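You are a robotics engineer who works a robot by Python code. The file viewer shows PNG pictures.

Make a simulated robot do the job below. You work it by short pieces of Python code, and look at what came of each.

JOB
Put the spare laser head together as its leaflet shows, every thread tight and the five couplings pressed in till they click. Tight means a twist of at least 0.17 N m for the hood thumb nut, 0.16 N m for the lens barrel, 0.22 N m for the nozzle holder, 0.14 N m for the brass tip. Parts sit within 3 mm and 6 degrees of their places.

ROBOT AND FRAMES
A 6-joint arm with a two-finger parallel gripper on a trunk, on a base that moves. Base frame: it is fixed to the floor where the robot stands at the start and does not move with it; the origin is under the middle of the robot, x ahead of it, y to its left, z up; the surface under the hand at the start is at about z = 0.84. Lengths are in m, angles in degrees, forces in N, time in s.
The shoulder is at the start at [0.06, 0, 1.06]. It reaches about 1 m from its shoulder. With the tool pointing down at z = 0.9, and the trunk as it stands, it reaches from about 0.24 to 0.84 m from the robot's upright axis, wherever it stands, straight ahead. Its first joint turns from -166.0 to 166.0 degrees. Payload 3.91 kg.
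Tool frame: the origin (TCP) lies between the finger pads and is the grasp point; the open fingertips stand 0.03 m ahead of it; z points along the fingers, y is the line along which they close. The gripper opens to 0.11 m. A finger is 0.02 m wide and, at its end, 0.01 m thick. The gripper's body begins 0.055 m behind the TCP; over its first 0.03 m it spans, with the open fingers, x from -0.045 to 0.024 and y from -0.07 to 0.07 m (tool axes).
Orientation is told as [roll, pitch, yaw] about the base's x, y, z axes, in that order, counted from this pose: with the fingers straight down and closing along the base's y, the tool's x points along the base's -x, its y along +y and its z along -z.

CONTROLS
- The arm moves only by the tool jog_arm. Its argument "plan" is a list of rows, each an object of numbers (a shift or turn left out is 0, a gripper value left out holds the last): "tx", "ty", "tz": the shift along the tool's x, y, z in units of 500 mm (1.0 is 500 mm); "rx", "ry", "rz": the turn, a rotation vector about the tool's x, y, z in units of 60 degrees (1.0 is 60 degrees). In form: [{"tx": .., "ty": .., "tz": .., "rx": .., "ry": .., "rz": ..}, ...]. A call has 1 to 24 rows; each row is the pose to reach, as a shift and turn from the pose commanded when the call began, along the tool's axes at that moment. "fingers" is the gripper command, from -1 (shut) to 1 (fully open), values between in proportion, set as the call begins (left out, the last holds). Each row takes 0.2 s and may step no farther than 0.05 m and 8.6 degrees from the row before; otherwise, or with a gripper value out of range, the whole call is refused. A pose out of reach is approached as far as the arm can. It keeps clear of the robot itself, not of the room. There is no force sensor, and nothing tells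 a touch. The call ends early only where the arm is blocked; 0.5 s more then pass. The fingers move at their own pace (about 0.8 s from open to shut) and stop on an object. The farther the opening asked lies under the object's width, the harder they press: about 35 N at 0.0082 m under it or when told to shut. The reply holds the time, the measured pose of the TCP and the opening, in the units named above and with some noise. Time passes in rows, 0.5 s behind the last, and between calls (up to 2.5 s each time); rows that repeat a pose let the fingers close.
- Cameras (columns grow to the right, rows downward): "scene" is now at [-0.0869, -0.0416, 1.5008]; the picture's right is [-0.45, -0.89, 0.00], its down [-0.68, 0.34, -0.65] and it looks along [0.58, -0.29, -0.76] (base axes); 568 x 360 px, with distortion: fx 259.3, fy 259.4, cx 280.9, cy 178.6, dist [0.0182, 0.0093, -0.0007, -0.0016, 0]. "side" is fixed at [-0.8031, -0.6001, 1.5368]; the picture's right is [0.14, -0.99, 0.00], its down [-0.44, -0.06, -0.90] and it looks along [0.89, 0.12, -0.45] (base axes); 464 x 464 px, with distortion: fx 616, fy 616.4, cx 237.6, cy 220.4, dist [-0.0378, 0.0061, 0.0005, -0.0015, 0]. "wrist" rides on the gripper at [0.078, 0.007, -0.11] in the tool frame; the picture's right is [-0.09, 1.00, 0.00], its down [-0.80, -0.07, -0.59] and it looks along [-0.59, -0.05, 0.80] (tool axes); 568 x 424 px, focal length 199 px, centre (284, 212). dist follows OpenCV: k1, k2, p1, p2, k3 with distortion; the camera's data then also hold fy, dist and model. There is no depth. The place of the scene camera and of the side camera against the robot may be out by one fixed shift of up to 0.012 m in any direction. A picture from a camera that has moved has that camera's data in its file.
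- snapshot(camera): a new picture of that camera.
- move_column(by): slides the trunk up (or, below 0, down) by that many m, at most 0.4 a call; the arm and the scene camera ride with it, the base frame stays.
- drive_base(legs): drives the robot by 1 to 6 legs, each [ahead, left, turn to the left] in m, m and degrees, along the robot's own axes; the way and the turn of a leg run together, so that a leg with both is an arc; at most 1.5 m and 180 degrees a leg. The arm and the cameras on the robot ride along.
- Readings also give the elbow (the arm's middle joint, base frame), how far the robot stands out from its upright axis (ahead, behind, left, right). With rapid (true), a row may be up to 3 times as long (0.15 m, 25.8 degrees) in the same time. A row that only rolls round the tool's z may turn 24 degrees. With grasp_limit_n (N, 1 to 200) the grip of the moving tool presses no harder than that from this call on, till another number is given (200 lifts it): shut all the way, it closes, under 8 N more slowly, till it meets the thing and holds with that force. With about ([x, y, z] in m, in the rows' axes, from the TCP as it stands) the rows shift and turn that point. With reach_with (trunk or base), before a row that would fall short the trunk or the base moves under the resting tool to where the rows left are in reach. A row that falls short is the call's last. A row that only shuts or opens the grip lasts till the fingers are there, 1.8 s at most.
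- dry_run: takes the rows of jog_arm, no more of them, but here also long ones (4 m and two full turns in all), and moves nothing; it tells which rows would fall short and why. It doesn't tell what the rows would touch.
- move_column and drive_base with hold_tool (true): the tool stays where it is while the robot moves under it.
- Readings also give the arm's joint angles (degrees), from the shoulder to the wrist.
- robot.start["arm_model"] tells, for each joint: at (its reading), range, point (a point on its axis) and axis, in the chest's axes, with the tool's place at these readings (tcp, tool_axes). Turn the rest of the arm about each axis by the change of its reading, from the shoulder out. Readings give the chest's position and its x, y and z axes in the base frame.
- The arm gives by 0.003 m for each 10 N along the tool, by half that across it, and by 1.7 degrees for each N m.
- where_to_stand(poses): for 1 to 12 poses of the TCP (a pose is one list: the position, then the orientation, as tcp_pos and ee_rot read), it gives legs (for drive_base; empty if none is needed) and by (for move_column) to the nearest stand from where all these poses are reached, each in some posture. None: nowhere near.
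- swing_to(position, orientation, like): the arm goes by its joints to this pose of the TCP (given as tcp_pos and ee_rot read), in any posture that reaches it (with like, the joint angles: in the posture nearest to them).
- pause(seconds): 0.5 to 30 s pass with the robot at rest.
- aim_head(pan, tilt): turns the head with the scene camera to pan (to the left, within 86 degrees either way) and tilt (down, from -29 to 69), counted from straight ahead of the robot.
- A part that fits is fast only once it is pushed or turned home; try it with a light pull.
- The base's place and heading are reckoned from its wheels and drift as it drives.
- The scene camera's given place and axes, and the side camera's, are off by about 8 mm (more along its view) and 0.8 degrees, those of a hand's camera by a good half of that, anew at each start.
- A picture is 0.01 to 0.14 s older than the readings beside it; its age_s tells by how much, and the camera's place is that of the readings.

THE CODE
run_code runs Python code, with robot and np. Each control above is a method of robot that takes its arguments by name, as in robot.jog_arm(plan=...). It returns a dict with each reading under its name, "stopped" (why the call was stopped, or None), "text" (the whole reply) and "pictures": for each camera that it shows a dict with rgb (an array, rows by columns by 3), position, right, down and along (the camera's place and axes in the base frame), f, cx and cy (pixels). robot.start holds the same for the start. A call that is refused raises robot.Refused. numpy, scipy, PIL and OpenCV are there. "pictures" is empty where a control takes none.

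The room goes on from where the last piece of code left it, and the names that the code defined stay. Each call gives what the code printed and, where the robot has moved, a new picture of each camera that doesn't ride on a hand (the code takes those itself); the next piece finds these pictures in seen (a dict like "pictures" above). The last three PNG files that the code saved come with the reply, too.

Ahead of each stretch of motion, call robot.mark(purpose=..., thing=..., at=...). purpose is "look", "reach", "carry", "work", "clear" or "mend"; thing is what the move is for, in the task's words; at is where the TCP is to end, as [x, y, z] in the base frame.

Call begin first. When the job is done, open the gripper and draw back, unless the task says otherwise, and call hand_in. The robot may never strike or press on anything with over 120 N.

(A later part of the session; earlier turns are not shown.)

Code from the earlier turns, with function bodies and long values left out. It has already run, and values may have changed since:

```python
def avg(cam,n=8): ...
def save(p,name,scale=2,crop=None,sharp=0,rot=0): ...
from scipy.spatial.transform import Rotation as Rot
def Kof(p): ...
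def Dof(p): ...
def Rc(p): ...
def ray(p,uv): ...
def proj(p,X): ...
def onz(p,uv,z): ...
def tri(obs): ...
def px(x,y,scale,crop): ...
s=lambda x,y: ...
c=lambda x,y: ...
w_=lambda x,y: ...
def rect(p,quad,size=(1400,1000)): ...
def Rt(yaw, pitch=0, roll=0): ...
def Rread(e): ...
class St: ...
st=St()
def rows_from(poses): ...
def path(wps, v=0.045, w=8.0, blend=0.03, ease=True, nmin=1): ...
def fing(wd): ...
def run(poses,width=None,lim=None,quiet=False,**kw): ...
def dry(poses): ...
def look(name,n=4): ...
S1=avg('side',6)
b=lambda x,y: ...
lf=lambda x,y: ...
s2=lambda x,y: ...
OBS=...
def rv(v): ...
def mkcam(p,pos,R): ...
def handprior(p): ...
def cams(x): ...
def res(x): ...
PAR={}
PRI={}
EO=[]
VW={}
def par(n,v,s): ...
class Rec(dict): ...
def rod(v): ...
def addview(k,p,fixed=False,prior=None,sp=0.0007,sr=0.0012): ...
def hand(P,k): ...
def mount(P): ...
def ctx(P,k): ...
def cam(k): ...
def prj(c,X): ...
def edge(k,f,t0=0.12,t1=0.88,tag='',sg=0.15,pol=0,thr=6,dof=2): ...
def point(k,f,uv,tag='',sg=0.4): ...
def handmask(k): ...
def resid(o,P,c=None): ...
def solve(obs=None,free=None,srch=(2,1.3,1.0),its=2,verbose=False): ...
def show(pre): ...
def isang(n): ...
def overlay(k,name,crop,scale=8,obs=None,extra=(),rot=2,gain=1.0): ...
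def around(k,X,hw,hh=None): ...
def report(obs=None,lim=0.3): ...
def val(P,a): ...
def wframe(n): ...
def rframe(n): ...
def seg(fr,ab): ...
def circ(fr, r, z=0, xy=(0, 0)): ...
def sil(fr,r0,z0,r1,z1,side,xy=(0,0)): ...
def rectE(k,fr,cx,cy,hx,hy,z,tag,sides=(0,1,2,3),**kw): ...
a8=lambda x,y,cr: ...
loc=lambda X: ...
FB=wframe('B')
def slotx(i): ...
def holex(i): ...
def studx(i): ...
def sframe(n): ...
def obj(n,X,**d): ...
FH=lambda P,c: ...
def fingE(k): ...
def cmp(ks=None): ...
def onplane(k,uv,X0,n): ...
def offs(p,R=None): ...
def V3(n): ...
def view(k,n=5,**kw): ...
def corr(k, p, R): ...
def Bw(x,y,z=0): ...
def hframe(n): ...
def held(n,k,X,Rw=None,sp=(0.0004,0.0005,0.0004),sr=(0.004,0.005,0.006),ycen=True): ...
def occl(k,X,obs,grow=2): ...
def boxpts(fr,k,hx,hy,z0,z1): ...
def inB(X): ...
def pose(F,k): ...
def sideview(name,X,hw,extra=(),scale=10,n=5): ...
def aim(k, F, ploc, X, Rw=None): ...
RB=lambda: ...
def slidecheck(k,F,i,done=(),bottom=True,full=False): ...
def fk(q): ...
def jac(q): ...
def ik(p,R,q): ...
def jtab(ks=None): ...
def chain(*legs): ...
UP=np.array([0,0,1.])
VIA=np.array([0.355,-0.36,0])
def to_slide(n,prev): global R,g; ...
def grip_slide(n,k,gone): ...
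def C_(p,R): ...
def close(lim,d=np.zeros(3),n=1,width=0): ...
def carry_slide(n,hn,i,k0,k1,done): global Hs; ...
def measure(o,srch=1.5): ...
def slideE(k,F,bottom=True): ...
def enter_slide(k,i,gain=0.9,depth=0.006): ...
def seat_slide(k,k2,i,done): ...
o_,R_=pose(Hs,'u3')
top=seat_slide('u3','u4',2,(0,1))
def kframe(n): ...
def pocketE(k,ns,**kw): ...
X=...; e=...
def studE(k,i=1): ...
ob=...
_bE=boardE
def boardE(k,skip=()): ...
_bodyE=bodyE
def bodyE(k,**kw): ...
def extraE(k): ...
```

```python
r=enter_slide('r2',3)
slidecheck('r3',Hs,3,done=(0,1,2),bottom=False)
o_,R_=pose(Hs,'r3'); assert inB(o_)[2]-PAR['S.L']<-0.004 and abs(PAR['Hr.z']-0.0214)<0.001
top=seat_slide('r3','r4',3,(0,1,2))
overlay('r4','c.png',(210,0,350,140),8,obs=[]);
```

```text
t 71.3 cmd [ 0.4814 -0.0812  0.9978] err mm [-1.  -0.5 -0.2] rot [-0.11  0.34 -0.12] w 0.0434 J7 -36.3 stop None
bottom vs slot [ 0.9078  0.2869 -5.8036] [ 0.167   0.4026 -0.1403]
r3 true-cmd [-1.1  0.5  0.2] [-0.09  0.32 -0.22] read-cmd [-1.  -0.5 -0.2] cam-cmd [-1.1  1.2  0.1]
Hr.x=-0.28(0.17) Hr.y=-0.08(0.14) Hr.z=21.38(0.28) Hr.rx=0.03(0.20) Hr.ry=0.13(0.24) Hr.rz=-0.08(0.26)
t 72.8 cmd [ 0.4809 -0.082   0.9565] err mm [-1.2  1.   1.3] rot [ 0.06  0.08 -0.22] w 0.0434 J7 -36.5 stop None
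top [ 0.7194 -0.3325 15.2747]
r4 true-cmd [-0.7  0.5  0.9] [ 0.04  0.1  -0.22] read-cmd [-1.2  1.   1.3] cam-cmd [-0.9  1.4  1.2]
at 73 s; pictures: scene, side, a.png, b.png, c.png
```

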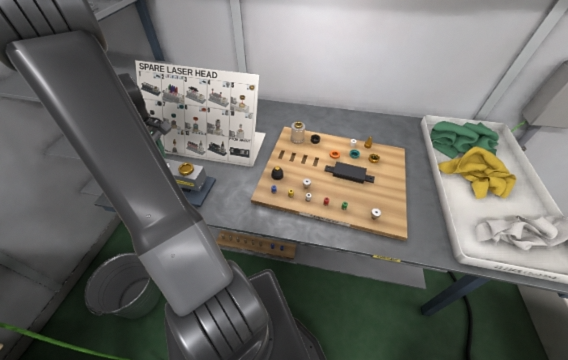

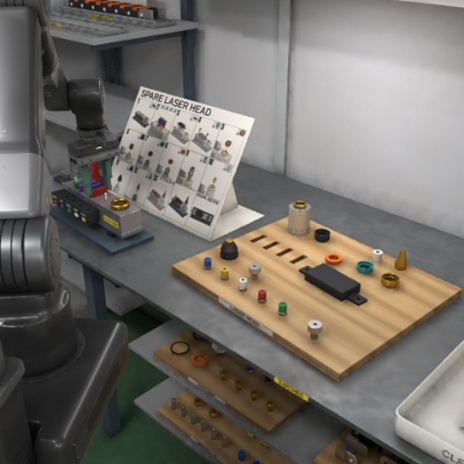

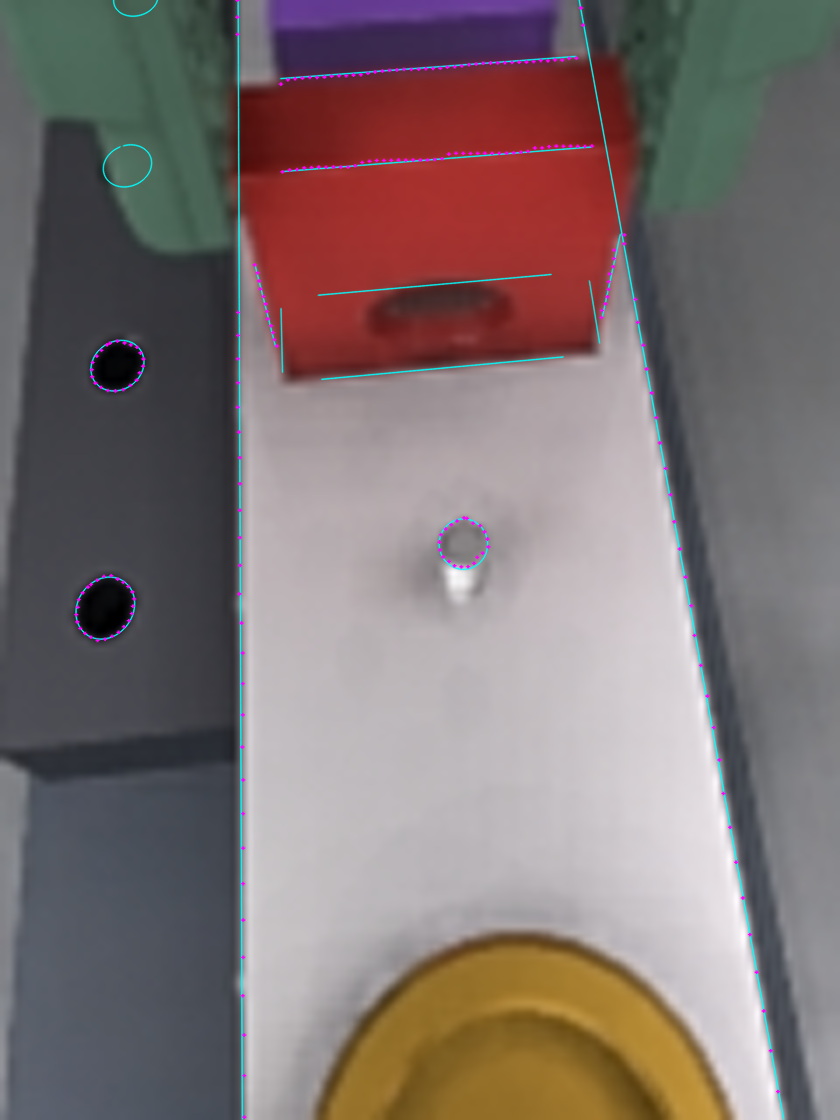

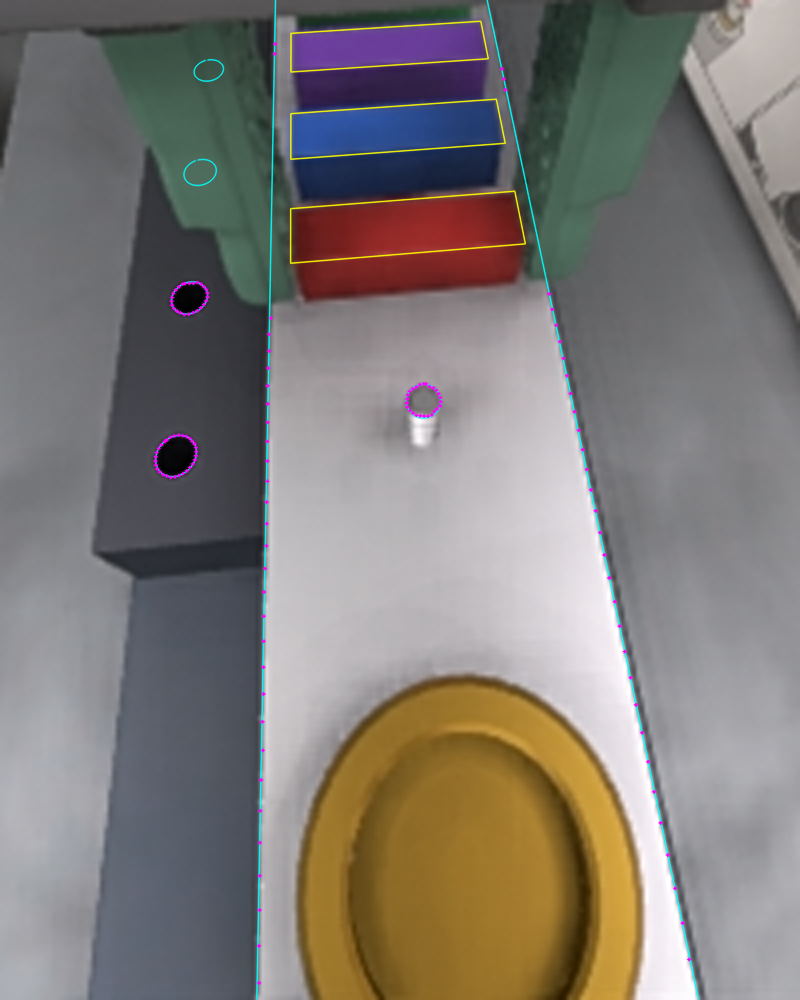

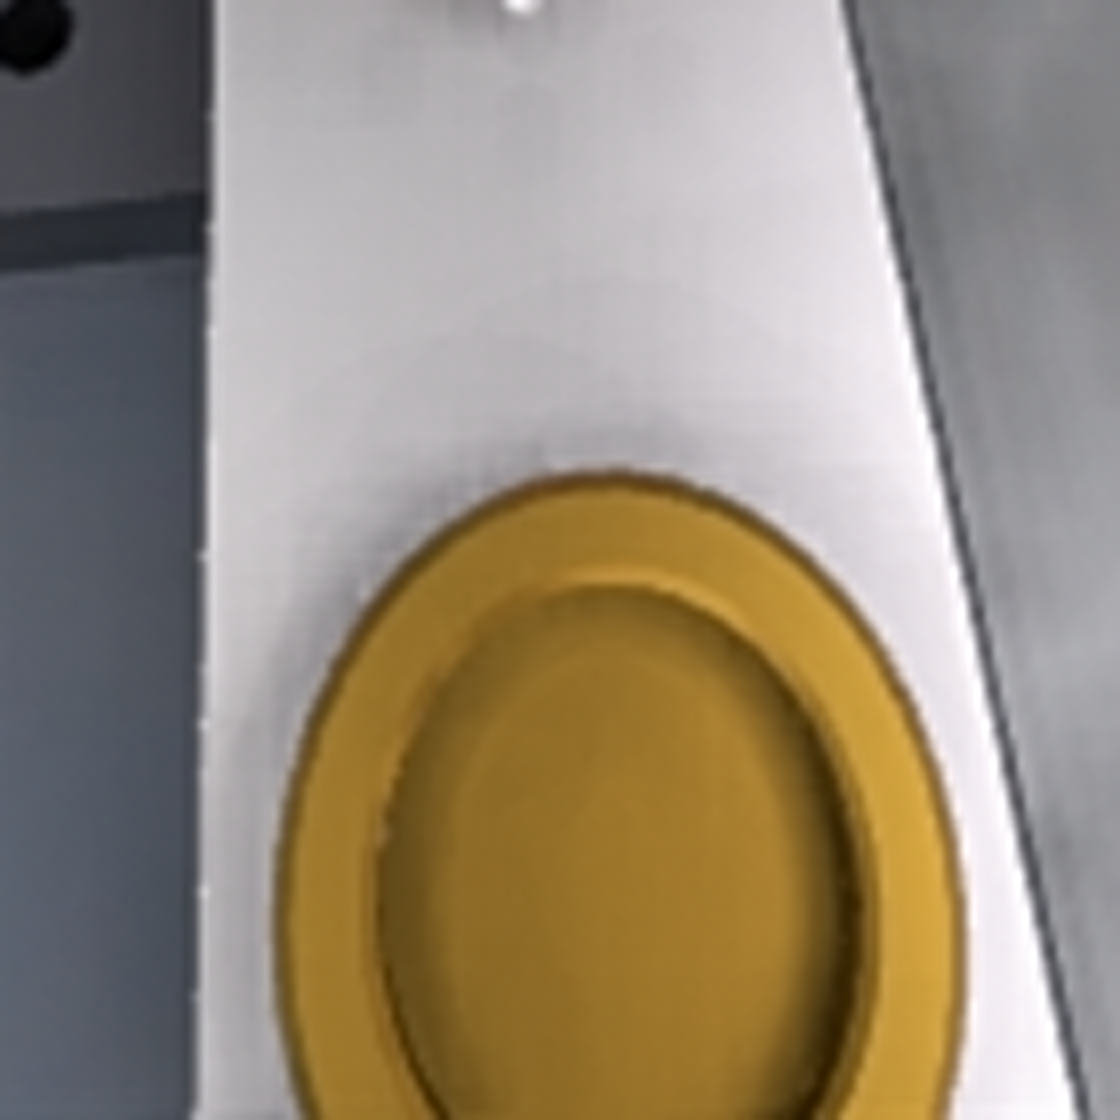

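```python
par('B.c',0.001,0.003); PRI['B.s0']=(PAR['B.s0'],0.00002); PAR['B.ro']=0.022;PAR['B.rz_']=0.008;PAR['B.ri']=0.0155
def seatE(k,inner=False):
    ob=[edge(k,circ(FB,'B.ro','B.rz_',('B.c',0)),-0.23,0.23,'seat_t',sg=0.2),edge(k,circ(FB,'B.ro',0,('B.c',0)),0.27,0.73,'seat_b',sg=0.2)]
    return ob
ob=[]
for k in('r2','r3','r4'): ob.append(edge(k,circ(FB,'B.ro','B.rz_',('B.c',0)),0,0.99,'seat_t',sg=0.2,dof=4))
for k in('b0','W1','u4','u2','u3'): ob+=seatE(k)
solve(ob,lambda n:n in('B.c','B.ro','B.rz_'),srch=(3,2,1))
# hood
hl,hr=V3('p_hoodL'),V3('p_hoodR'); print(hl,hr,np.linalg.norm(hl-hr))
cr=(110,0,460,260);a4=lambda x,y:(cr[2]-(x+.5)/4-.5,cr[3]-(y+.5)/4-.5)
print(tri([(cam('u0'),a4(412,718)),(cam('side'),s(700,418)),(cam('scene0'),c(612,430))]) if 0 else '')
c7=lambda x,y:px(x,y,7,(295,110));s5=lambda x,y:px(x,y,5,(165,190))
X1,e=tri([(cam('u0'),a4(734,702)),(cam('side'),s5(795,368)),(cam('scene0'),c7(628,347))]);print(X1,e)
X2,e=tri([(cam('u0'),a4(412,718)),(cam('side'),s5(700,420)),(cam('scene0'),c7(613,428))]);print(X2,e,np.linalg.norm(X1-X2))
hc=(hl+hr)/2; ha=np.arctan2(*(hl-hr)[1::-1])
for a,v,sg in(('x',hc[0],.005),('y',hc[1],.005),('z',0.8635,.003),('a',ha,.05)): par('hood.'+a,v,sg)
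for a,v,sg in(('hx',abs(((X1+X2)/2-hc)@[np.cos(ha),np.sin(ha),0]),.003),('hy',np.linalg.norm(X1-X2)/2,.003),('h',X1[2]-.8635,.003),('r',.0035,.001),('tx',.082,.003),('ty',.012,.002),('d',.0698,.0005)): par('D.'+a,v,sg)
def hoodE(k,F,left=True,right=False):
    ob=rectE(k,F,0,0,'D.hx','D.hy','D.h','hd',sides=(1,3),sg=0.2,t0=0.04,t1=0.96)
    for s_,on in((1,left),(-1,right)):
        if not on: continue
        ob.append(edge(k,circ(F,'D.r',0,(lambda P,s_=s_:s_*P['D.d'],0)),0.25,0.75,'hh',dof=2))
        ob.append(edge(k,seg(F,lambda P,s_=s_:[[s_*P['D.tx'],-P['D.ty'],0],[s_*P['D.tx'],P['D.ty'],0]]),tag='ht_e'))
        for y_ in(-1,1): ob.append(edge(k,seg(F,lambda P,s_=s_,y_=y_:[[s_*P['D.tx'],y_*P['D.ty'],0],[s_*.06,y_*P['D.ty'],0]]),0.05,0.95,'ht_s',sg=0.25))
        ob+=rectE(k,F,0,0,'D.hx','D.hy','D.h','hd',sides=(0 if s_>0 else 2,),sg=0.25,thr=4,t0=0.04,t1=0.96)
    return ob
FD=wframe('hood'); ob=[]
for k in('u0','u1'): ob+=hoodE(k,FD)
for k in('g0','g1','b1'): ob+=hoodE(k,FD)[2:-1]
for k in('side','scene0'):
    for n,s_ in(('hoodL',1),('hoodR',-1)): ob.append(point(k,lambda P,t,c,s_=s_:np.array([FD(P,c)[0]+FD(P,c)[1][:,0]*s_*P['D.d']]*len(t)),OBS[k][n],n,0.5))
solve(ob,lambda n:n.startswith(('hood.','D.')),srch=(4,2,1)); solve(srch=(1,)); show('hood');show('D.');show('B.')
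overlay('u0','a.png',(180,0,400,150),6);overlay('r4','b.png',(210,0,350,140),6);overlay('b0','c.png',(460,140,540,200),10);
```

```text
[ 0.2981 -0.5924  0.8641] [ 0.2025 -0.6955  0.8627] 0.14059697332024274

[ 0.3039 -0.6261  0.8768] [array([-0.1, -2.9]), array([-0.2, -0.1]), array([-0.4, -0.1])]
[ 0.2656 -0.5881  0.8732] [array([-1.9, -0.1]), array([-0.4, -0.8]), array([0.3, 0.5])] 0.054083548335664
hood.x=250.43(0.40) hood.y=-644.08(0.41) hood.z=864.18(0.46) hood.a=47.29(0.13)
D.hx=51.10(0.36) D.hy=26.85(0.13) D.h=15.65(0.66) D.r=3.59(0.04) D.tx=82.41(0.35) D.ty=13.07(0.05) D.d=69.98(0.35)
B.x=419.96(0.24) B.y=-156.22(0.25) B.z=920.97(0.36) B.a=51.34(0.04) B.s0=131.19(0.02) B.sp=23.94(0.04) B.sx=6.24(0.02) B.sy=22.22(0.03) B.hw=28.13(0.04) B.x0=-41.08(0.28) B.x1=216.95(5.00) B.h0=133.40(0.06) B.hp=33.96(0.05) B.hy=47.91(0.07) B.hz=-13.86(0.13) B.hr=3.90(0.01) B.ri=15.50(0.00) B.ro=21.82(0.05) B.rz_=10.63(0.27) B.sd=69.61(0.10) B.sr=2.84(0.02) B.sh=15.40(0.27) B.mw=63.00(0.00) B.c=1.57(0.17)
at 73 s; pictures: a.png, b.png, c.png
```

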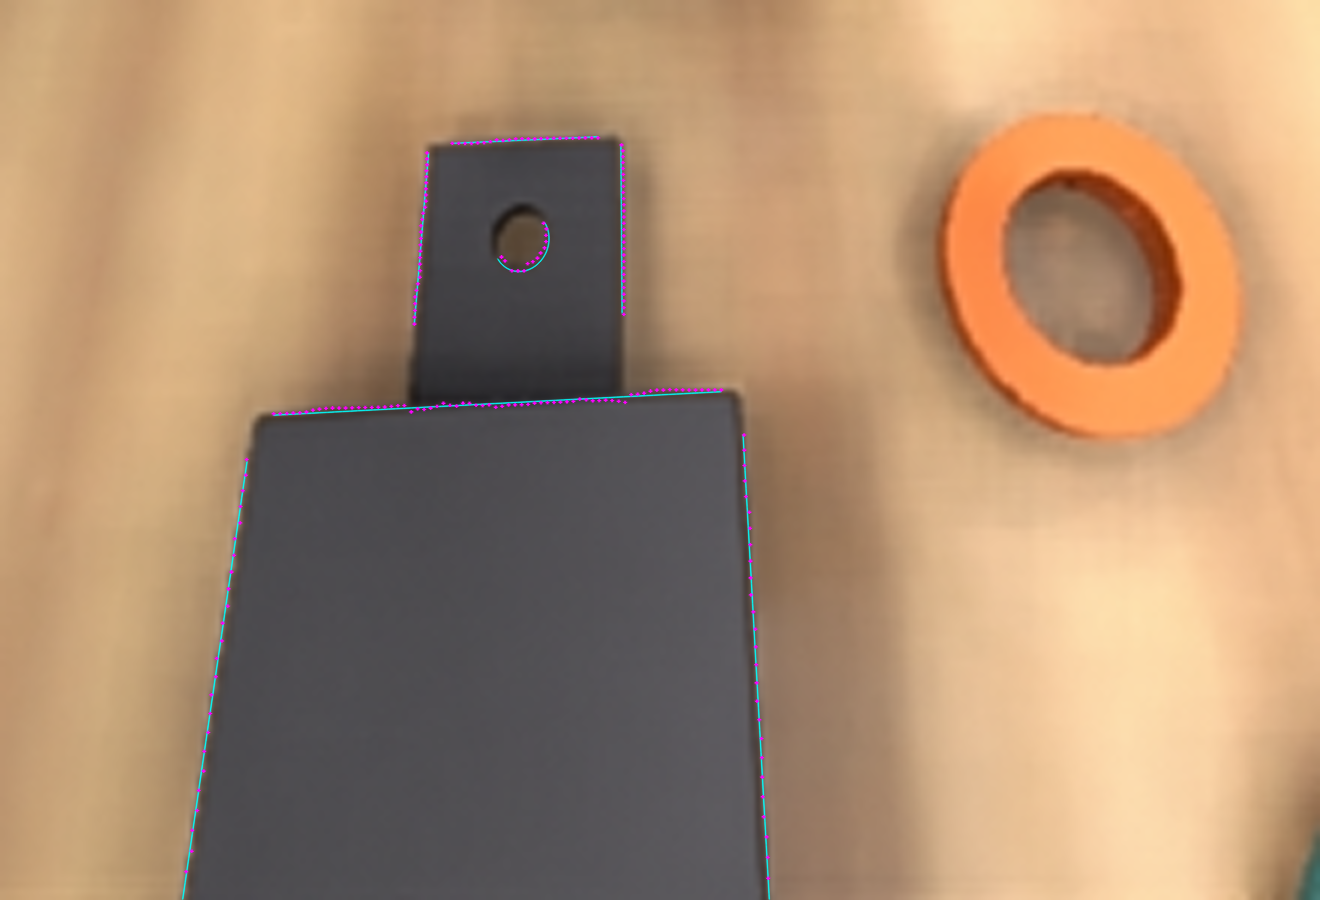

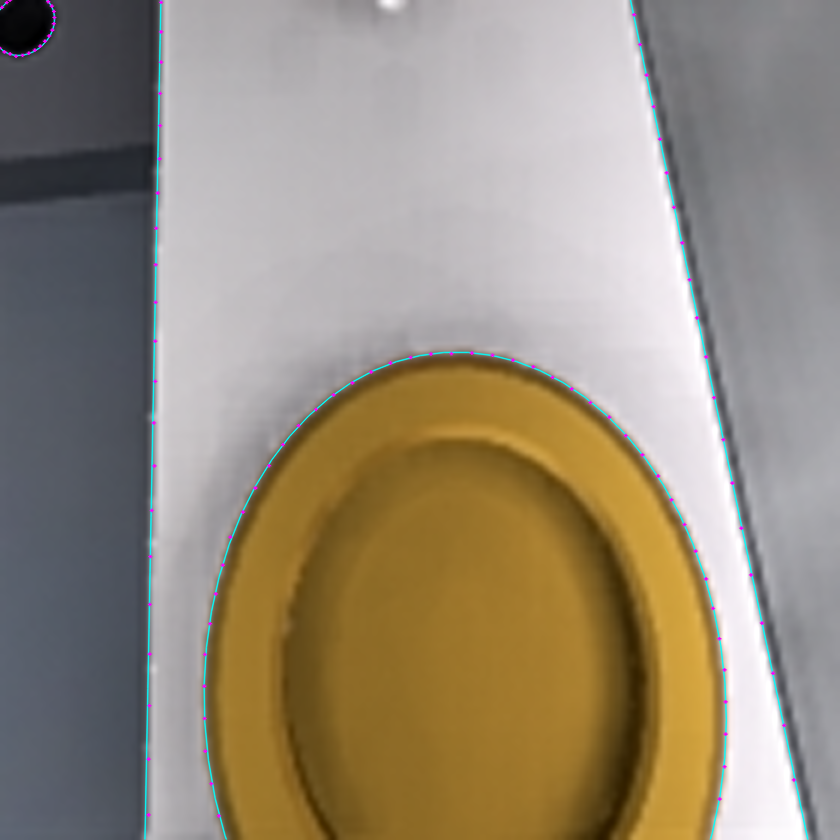

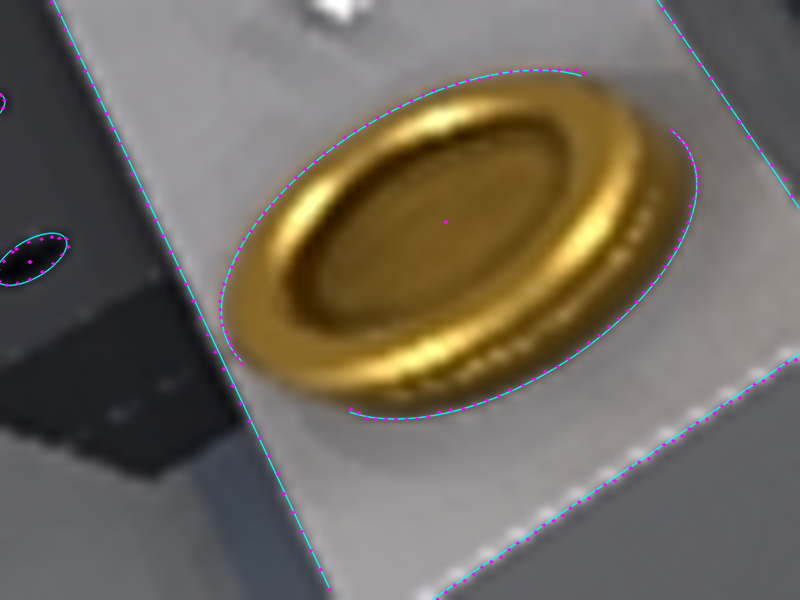

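```python
def leave(thing,width,h=0.05):
    robot.mark(purpose='clear',thing=thing,at=(st.p+h*UP).tolist()); p0=st.p.copy()
    return run([(p0+0.0015*UP,st.R)]*2+[(p0+0.005*UP,st.R),(p0+0.5*h*UP,st.R),(p0+h*UP,st.R)],width=width)
leave('red slide',0.072)
g=np.array([PAR['hood.x'],PAR['hood.y'],0.8955]);R=Rt(np.degrees(PAR['hood.a']))
robot.mark(purpose='reach',thing='hood',at=g.tolist())
run(path([(VIA+1.0*UP+[-0.02,0,0],R),C_(g+0.10*UP,R),C_(g+0.07*UP,R)],blend=0.05))
view('d0'); ob=hoodE('d0',FD,True,True)+pocketE('d0',['blue','green'])
solve(ob,lambda n:n.startswith('d0.'),srch=(3,2,1));cmp(['d0'])
overlay('d0','a.png',(0,0,568,270),3);
```

```text
t 74.2 cmd [ 0.4809 -0.082   1.0065] err mm [-0.9 -0.1  1. ] rot [-0.02  0.14 -0.22] w 0.0723 J7 -36.5 stop None
t 78.3 cmd [ 0.2509 -0.6438  0.9651] err mm [-0.6 -0.9  1.5] rot [0.42 0.16 0.21] w 0.0723 J7 -99.3 stop None
d0 true-cmd [-0.6 -2.   2.6] [0.33 0.19 0.3 ] read-cmd [-0.6 -0.9  1.5] cam-cmd [ 0.2 -1.1  2.5]
at 78 s; pictures: scene, side, a.png
```

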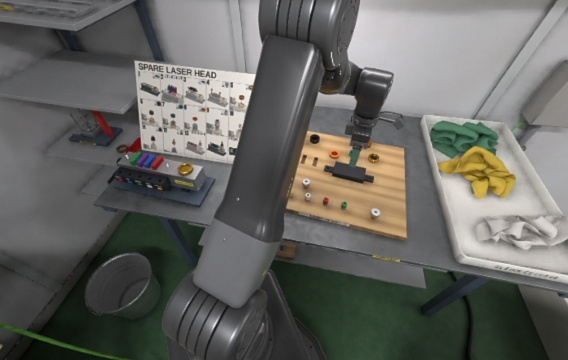

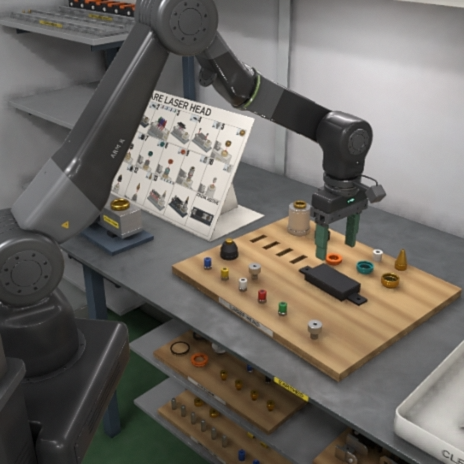

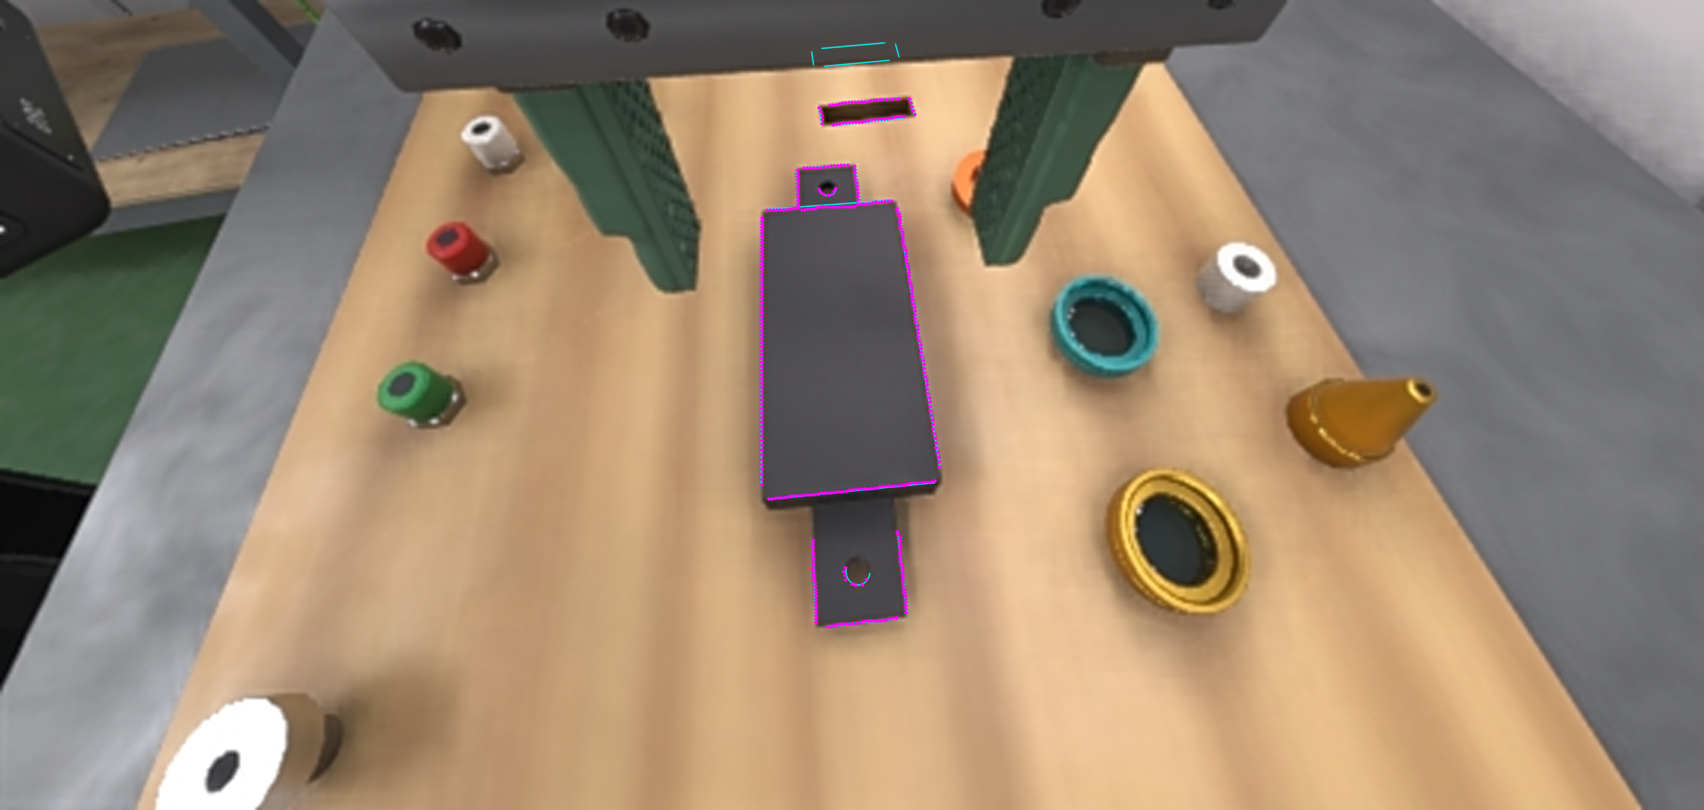

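```python
d3=lambda x,y:(568-(x+.5)/3-.5,270-(y+.5)/3-.5)
ob=[]
for n,uv in(('cred',(449,238)),('cgreen',(402,385)),('nutB',(223,771))):
    X,e=tri([(cam('d0'),d3(*uv)),(cam('side'),OBS['side'][n])]);print(n,X,e)
    F=obj(n,X,ri=.0035); ob.append(point('side',lambda P,t,c,F=F:np.array([F(P,c)[0]]*len(t)),OBS['side'][n],n,0.5))
def holeE(k,ns): return [edge(k,circ(rframe(n),n+'.ri'),0,0.98,n,pol=1,dof=3) for n in ns]
ob+=holeE('d0',['cred','cgreen','nutB','cwhite','ceramic'])
solve(ob,lambda n:n.startswith(('cred','cgreen','nutB','cwhite','ceramic')),srch=(3,2,1)); solve(srch=(1,)); show('hood');show('D.')
g=np.array([PAR['hood.x'],PAR['hood.y'],0.8955]);R=Rt(np.degrees(PAR['hood.a']))
robot.mark(purpose='reach',thing='hood',at=g.tolist())
run(chain(lambda:path([C_(g+0.016*UP,R)],v=0.03,ease=False),lambda:path([C_(g,R)],v=0.008,ease=False)))
view('d1'); ob=hoodE('d1',FD,True,True)+holeE('d1',['cgreen','cred','ceramic','nutB'])
solve(ob,lambda n:n.startswith('d1.'),srch=(3,2,1));cmp(['d0','d1'])
def inH(k,X): t,Rh=hand(PAR,k); return Rh.T@(np.array(X)-t)
print(inH('d1',V3('hood'))*1e3)
overlay('d1','a.png',(0,0,568,270),3);
```

```text
cred [ 0.1764 -0.5109  0.881 ] [array([0. , 0.1]), array([0., 0.])]
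cgreen [ 0.1404 -0.5533  0.8814] [array([0.1, 0.2]), array([0.1, 0.1])]
nutB [ 0.0766 -0.6145  0.8872] [array([0.1, 0.4]), array([0.2, 0.1])]
hood.x=250.50(0.30) hood.y=-643.78(0.30) hood.z=864.22(0.40) hood.a=47.21(0.07)
D.hx=50.80(0.12) D.hy=26.90(0.08) D.h=15.15(0.36) D.r=3.60(0.04) D.tx=82.17(0.13) D.ty=13.04(0.05) D.d=69.77(0.12)
t 79.6 cmd [ 0.251  -0.6435  0.8951] err mm [ 1.4  0.1 -1.1] rot [0.42 0.16 0.29] w 0.0723 J7 -99.1 stop None
d0 true-cmd [-0.4 -1.5  2.1] [0.31 0.16 0.24] read-cmd [-0.6 -0.9  1.5] cam-cmd [ 0.3 -1.2  2.5]
d1 true-cmd [ 0.6 -0.6 -0.2] [0.42 0.28 0.38] read-cmd [ 1.4  0.1 -1.1] cam-cmd [-0.2  0.7  0.2]
[ 0.5774  0.7348 30.6755]
at 80 s; pictures: scene, side, a.png
```

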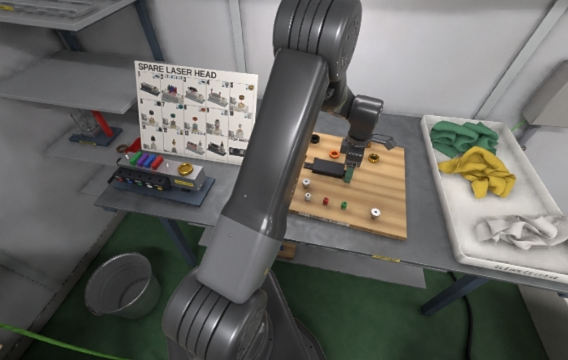

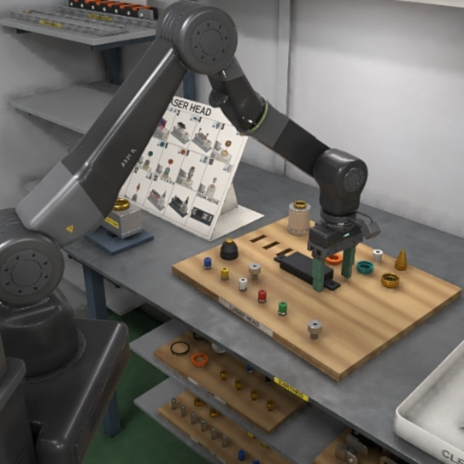

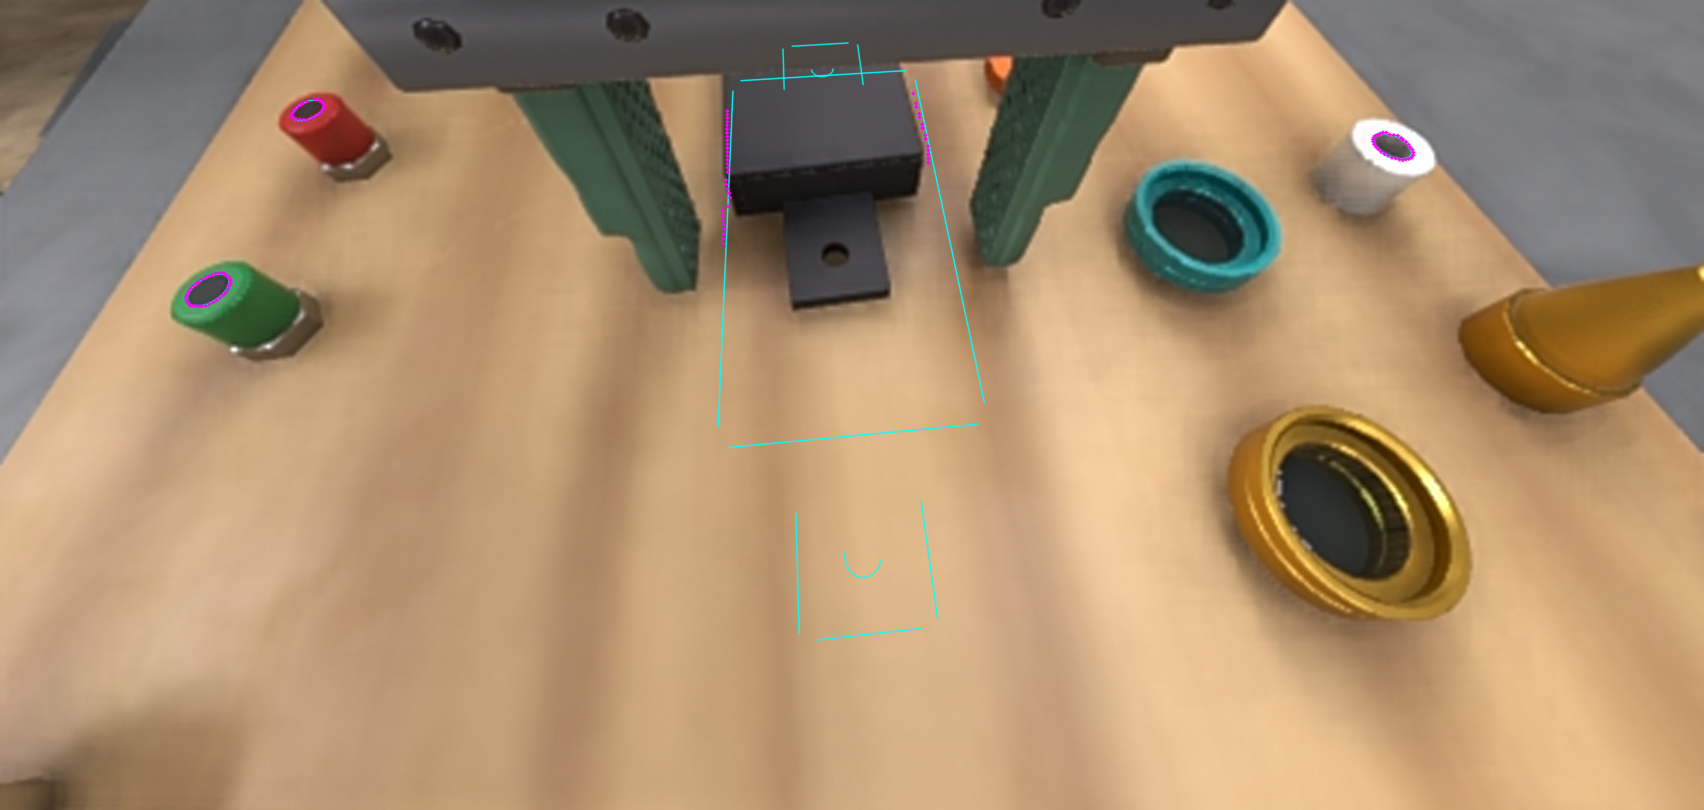

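```python
EO[:]=[o for o in EO if not(o['k']=='d1' and o['tag'] in('hd0','hd1','hd2','hd3','hh','ht_e','ht_s'))]
ob=[o for o in EO if o['k']=='d1']; solve(ob,lambda n:n.startswith('d1.'),srch=(2,1))
Sn=avg('side',6)
save(Sn,'s.png',5,(165,190,464,390),0.5)
df=np.abs(Sn['f32']-S1['f32']).max(-1); save(np.uint8(np.clip(df*4,0,255)),'d.png',2)
p=avg('wrist',4); print('wrist change since d1',np.abs(p['f32']-VW['d1']['p']['f32']).mean())
print(onz(cam('d1'),d3(835,254),0.8642), V3('hood'))
save(p,'w.png',6,(200,140,400,260),0,rot=2)
```

```text
wrist change since d1 0.5359246
[ 0.2487 -0.6442  0.8642] [ 0.2505 -0.6438  0.8642]
at 80 s; pictures: s.png, d.png, w.png
```

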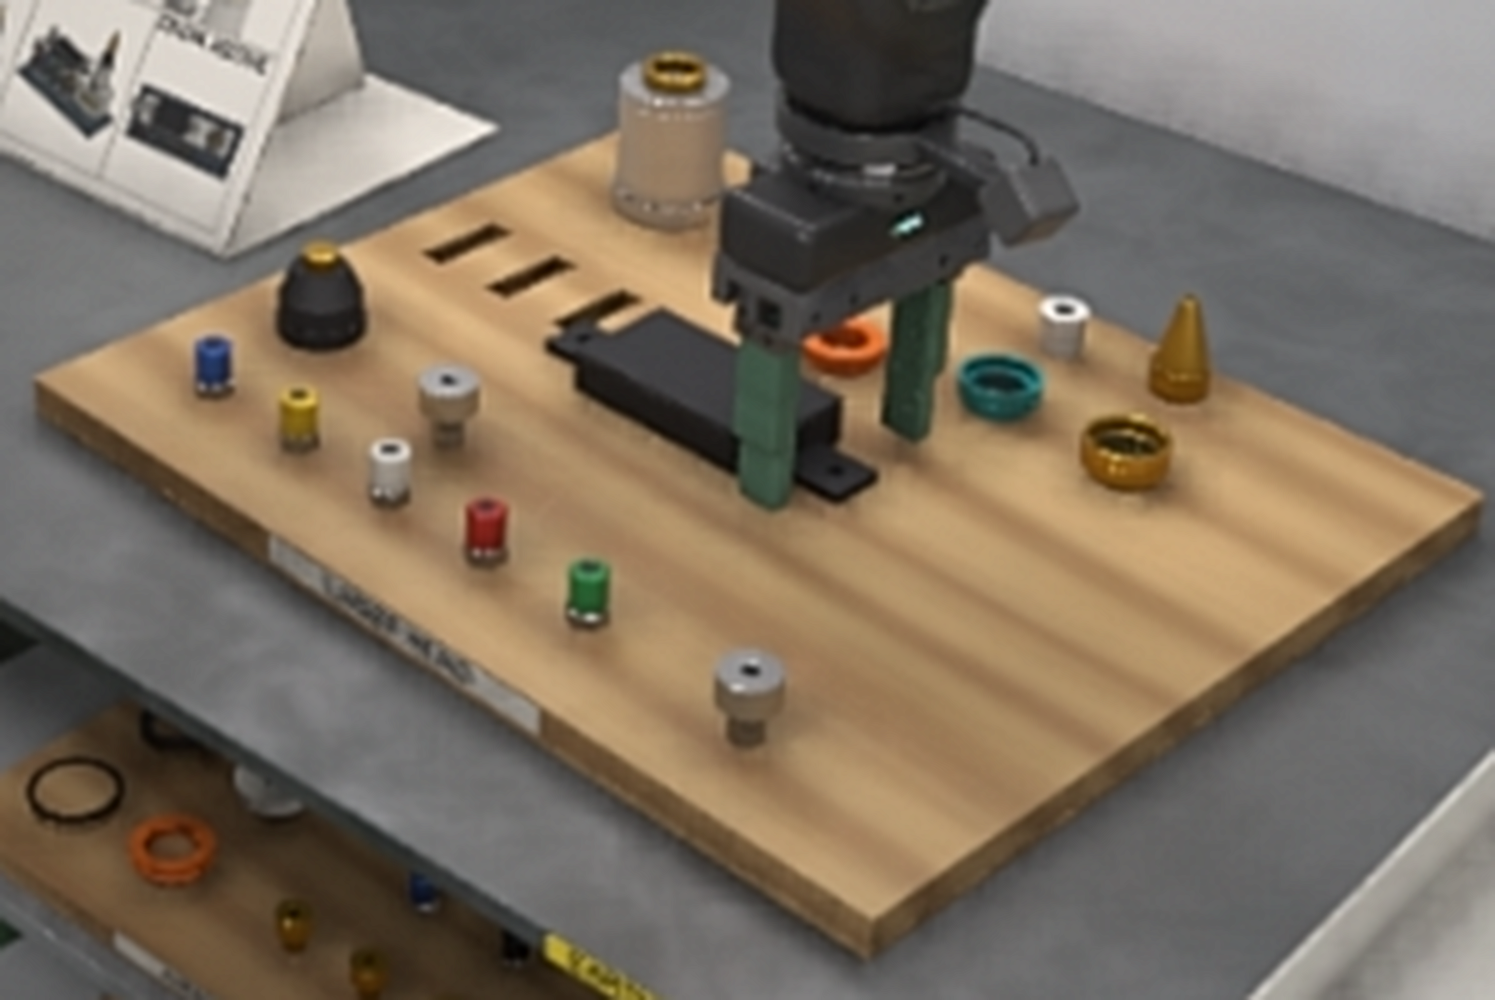

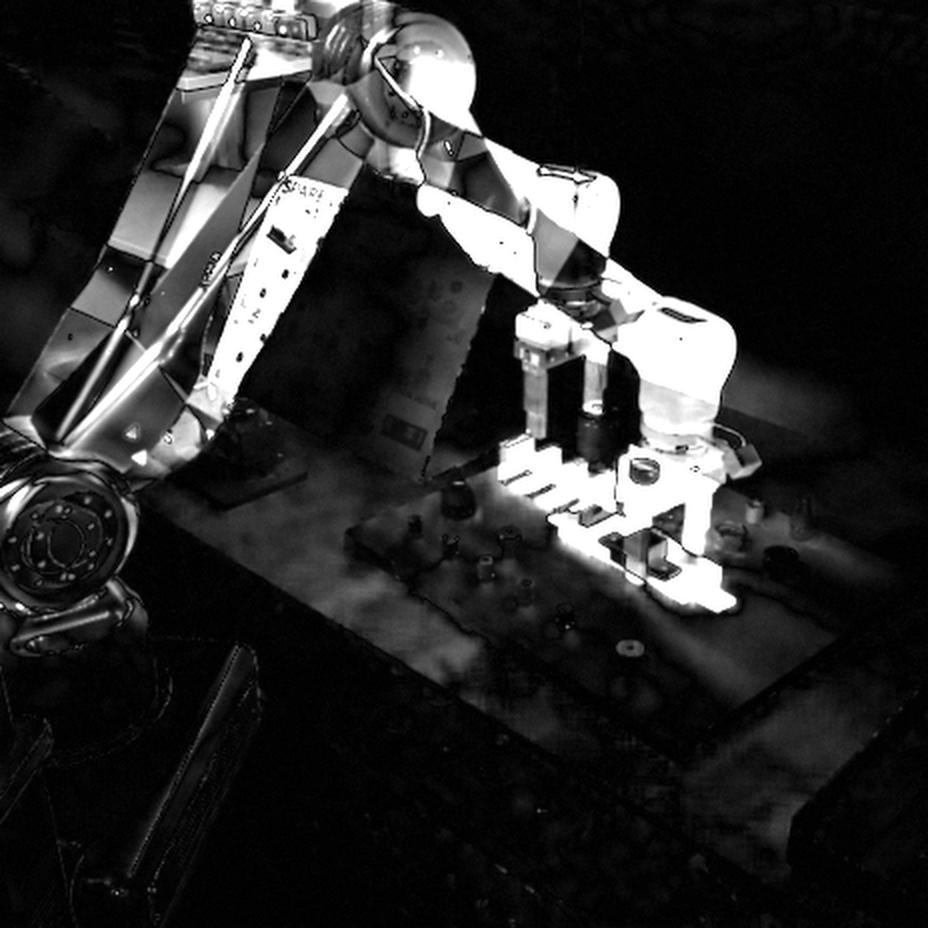

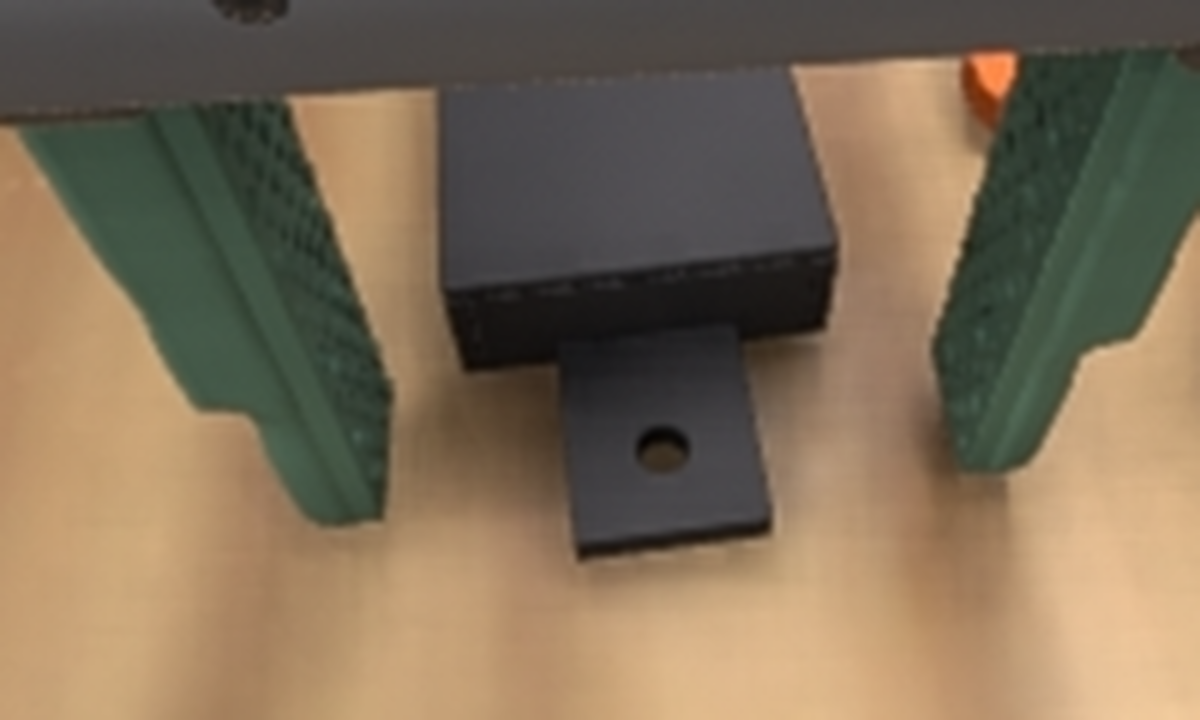

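```python
h0=onz(cam('d1'),d3(835,254),PAR['hood.z']); a0=PAR['hood.a']; hc=h0+PAR['D.d']*np.array([np.cos(a0),np.sin(a0),0])
for a,v,sg in(('x',hc[0],.005),('y',hc[1],.005),('z',PAR['hood.z'],.0003),('a',a0,.05)): par('hood2.'+a,v,sg)
FD2=wframe('hood2')
ob=hoodE('d1',FD2,False,True)
ob.append(point('side',lambda P,t,c:np.array([FD2(P,c)[0]+FD2(P,c)[1][:,0]*P['D.d']]*len(t)),s5(585,338),'hood2L',0.5))
solve(ob,lambda n:n.startswith('hood2'),srch=(3,2,1));show('hood2')
g=np.array([PAR['hood2.x'],PAR['hood2.y'],0.8955]);R=Rt(np.degrees(PAR['hood2.a']))
robot.mark(purpose='mend',thing='hood, which has shifted on the board',at=g.tolist())
p0=st.p.copy();pg=C_(g,R)[0]
run(path([(p0*0.75+pg*0.25+0.012*UP,R),(p0*0.15+pg*0.85+0.012*UP,R),(pg,R)],v=0.018,blend=0.02),width=0.067)
view('d2'); ob=holeE('d2',['cgreen','cred','cwhite','ceramic','nutA'])+hoodE('d2',FD2,False,True)
solve(ob,lambda n:n.startswith(('d2.','hood2')),srch=(3,2,1));cmp(['d2']);show('hood2')
print(inH('d2',V3('hood2'))*1e3)
overlay('d2','a.png',(0,0,568,270),3);
```

```text
hood2.x=293.46(0.17) hood2.y=-590.65(0.16) hood2.z=864.15(0.23) hood2.a=50.07(0.17)
t 81.1 cmd [ 0.294  -0.5904  0.8951] err mm [-0.1  0.8  0.5] rot [0.35 0.1  0.14] w 0.0673 J7 -95.0 stop None
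d2 true-cmd [0.8 0.6 0.7] [0.25 0.11 0.11] read-cmd [-0.1  0.8  0.5] cam-cmd [-0.4  1.8  0.1]
hood2.x=293.67(0.12) hood2.y=-590.39(0.12) hood2.z=864.21(0.21) hood2.a=50.17(0.08)
[ 1.243   0.2957 31.5909]
at 81 s; pictures: scene, side, a.png
```

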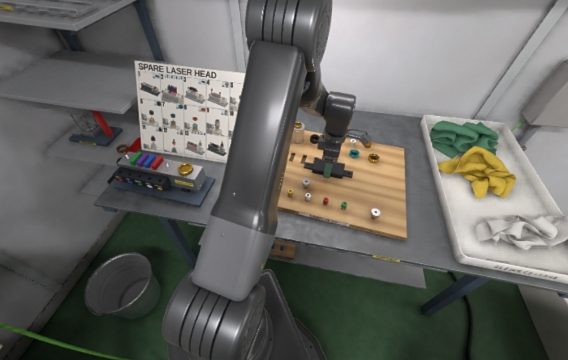

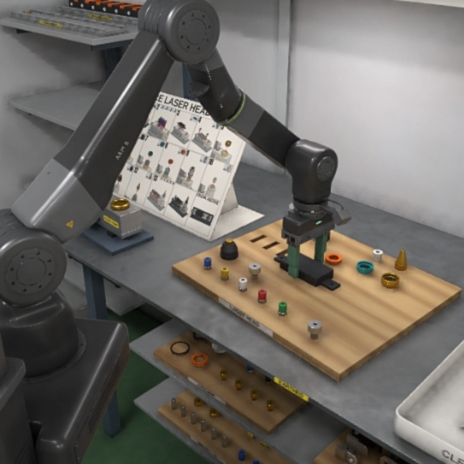

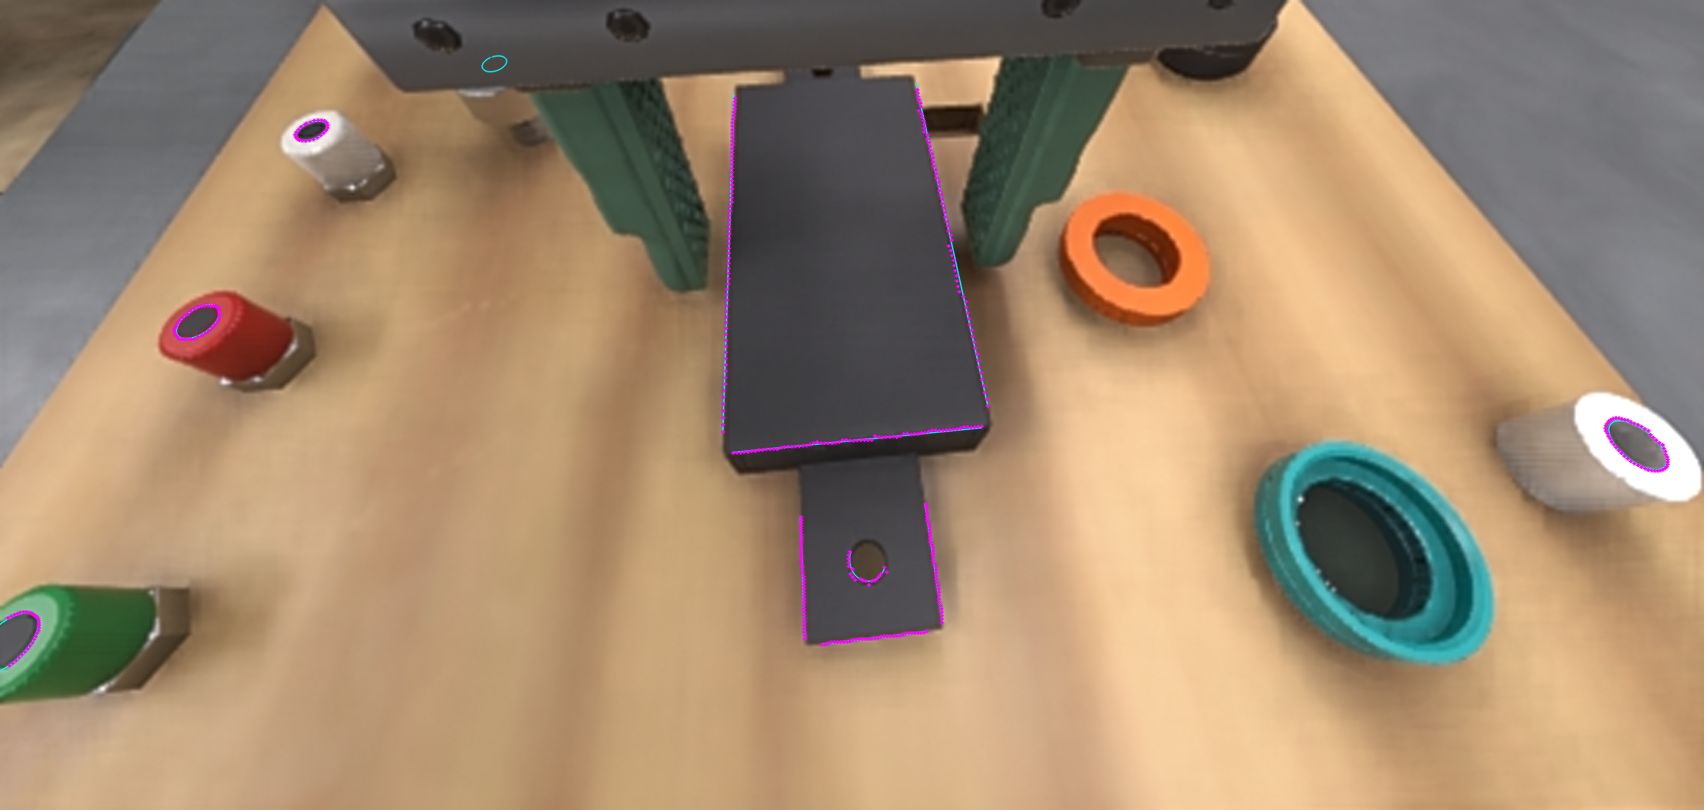

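```python
robot.mark(purpose='reach',thing='hood',at=st.p.tolist())
r=close(25)
assert 0.051<r['gripper_width']<0.056
view('d3'); ob=holeE('d3',['cgreen','cred','cwhite','ceramic'])
solve(ob,lambda n:n.startswith('d3.'),srch=(2,1))
Hd=held('Hd','d2',V3('hood2'),sp=(0.0006,0.0004,0.0004))
ho=hoodE('d3',Hd,False,True)
solve(ho,lambda n:n.startswith('Hd.'),srch=(2,1)); show('Hd')
Rs=Rt(np.degrees(PAR['B.a'])); q=V3('Hd')
tg=Bw('B.s0',0,0.0056+0.0205)-Rs@q; p0=st.p.copy()
robot.mark(purpose='carry',thing='hood',at=(tg-0.02*UP).tolist())
run(chain(lambda:path([(p0+0.012*UP,st.R)],v=0.012,ease=False),lambda:path([(p0+0.09*UP,st.R),(VIA+1.02*UP,Rs),(tg+0.04*UP,Rs),C_(tg+0.008*UP,Rs)],blend=0.04),lambda:path([C_(tg,Rs)],v=0.004,ease=False)))
def hoodcheck(k,stud=False):
    view(k); ob=_bodyE(k,slots=(),sides=(1,3))+[edge(k,circ(FB,'B.ro','B.rz_',('B.c',0)),0,0.99,'seat_t',sg=0.2,dof=4)]
    occl(k,boxpts(Hd,k,.052,.028,.016,-.006),ob);occl(k,boxpts(Hd,k,.083,.014,0,-.006),ob)
    solve(ob,lambda n:n.startswith(k+'.'),srch=(3,2,1))
    ho=hoodE(k,Hd,False,True)
    solve(ob+ho,lambda n:n.startswith((k+'.','Hd.')),srch=(1.5,1)); show('Hd');cmp([k])
    o_,R_=pose(Hd,k)
    for i in(0,1): print('hole',i,(inB(o_+R_[:,0]*(1-2*i)*PAR['D.d']-R_[:,2]*0.0056)-[PAR['B.s0']+(1-2*i)*PAR['D.d'],0,0])*1e3)
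    print(Rot.from_matrix(RB().T@R_).as_rotvec(degrees=True))
    overlay(k,'a.png',(190,0,390,255),5,extra=[circ(FB,'B.sr','B.sh',(studx(1),0))],gain=1.4)
hoodcheck('d4')
```

```text
t 82.5 cmd [ 0.294  -0.5904  0.8951] err mm [ 0.9 -0.5  0.3] rot [0.19 0.23 0.03] w 0.0536 J7 -94.8 stop None
Hd.x=1.48(0.04) Hd.y=0.10(0.09) Hd.z=31.86(0.26) Hd.rx=0.02(0.22) Hd.ry=0.06(0.20) Hd.rz=-0.03(0.08)
t 87.5 cmd [ 0.5034 -0.0524  0.9786] err mm [-0.8 -2.1 -1.5] rot [-0.22  0.05  0.07] w 0.0536 J7 -34.4 stop None
Hd.x=1.45(0.05) Hd.y=0.04(0.08) Hd.z=32.29(0.26) Hd.rx=-0.02(0.22) Hd.ry=-0.18(0.19) Hd.rz=-0.02(0.07)
d4 true-cmd [-0.9 -1.1 -1.3] [-0.21  0.05  0.03] read-cmd [-0.8 -2.1 -1.5] cam-cmd [-1.1 -1.  -0.9]
hole 0 [-0.9336 -0.2793 18.3797]
hole 1 [-0.9335 -0.3941 18.4018]
[-0.0704  0.009   0.0472]
at 87 s; pictures: scene, side, a.png
```

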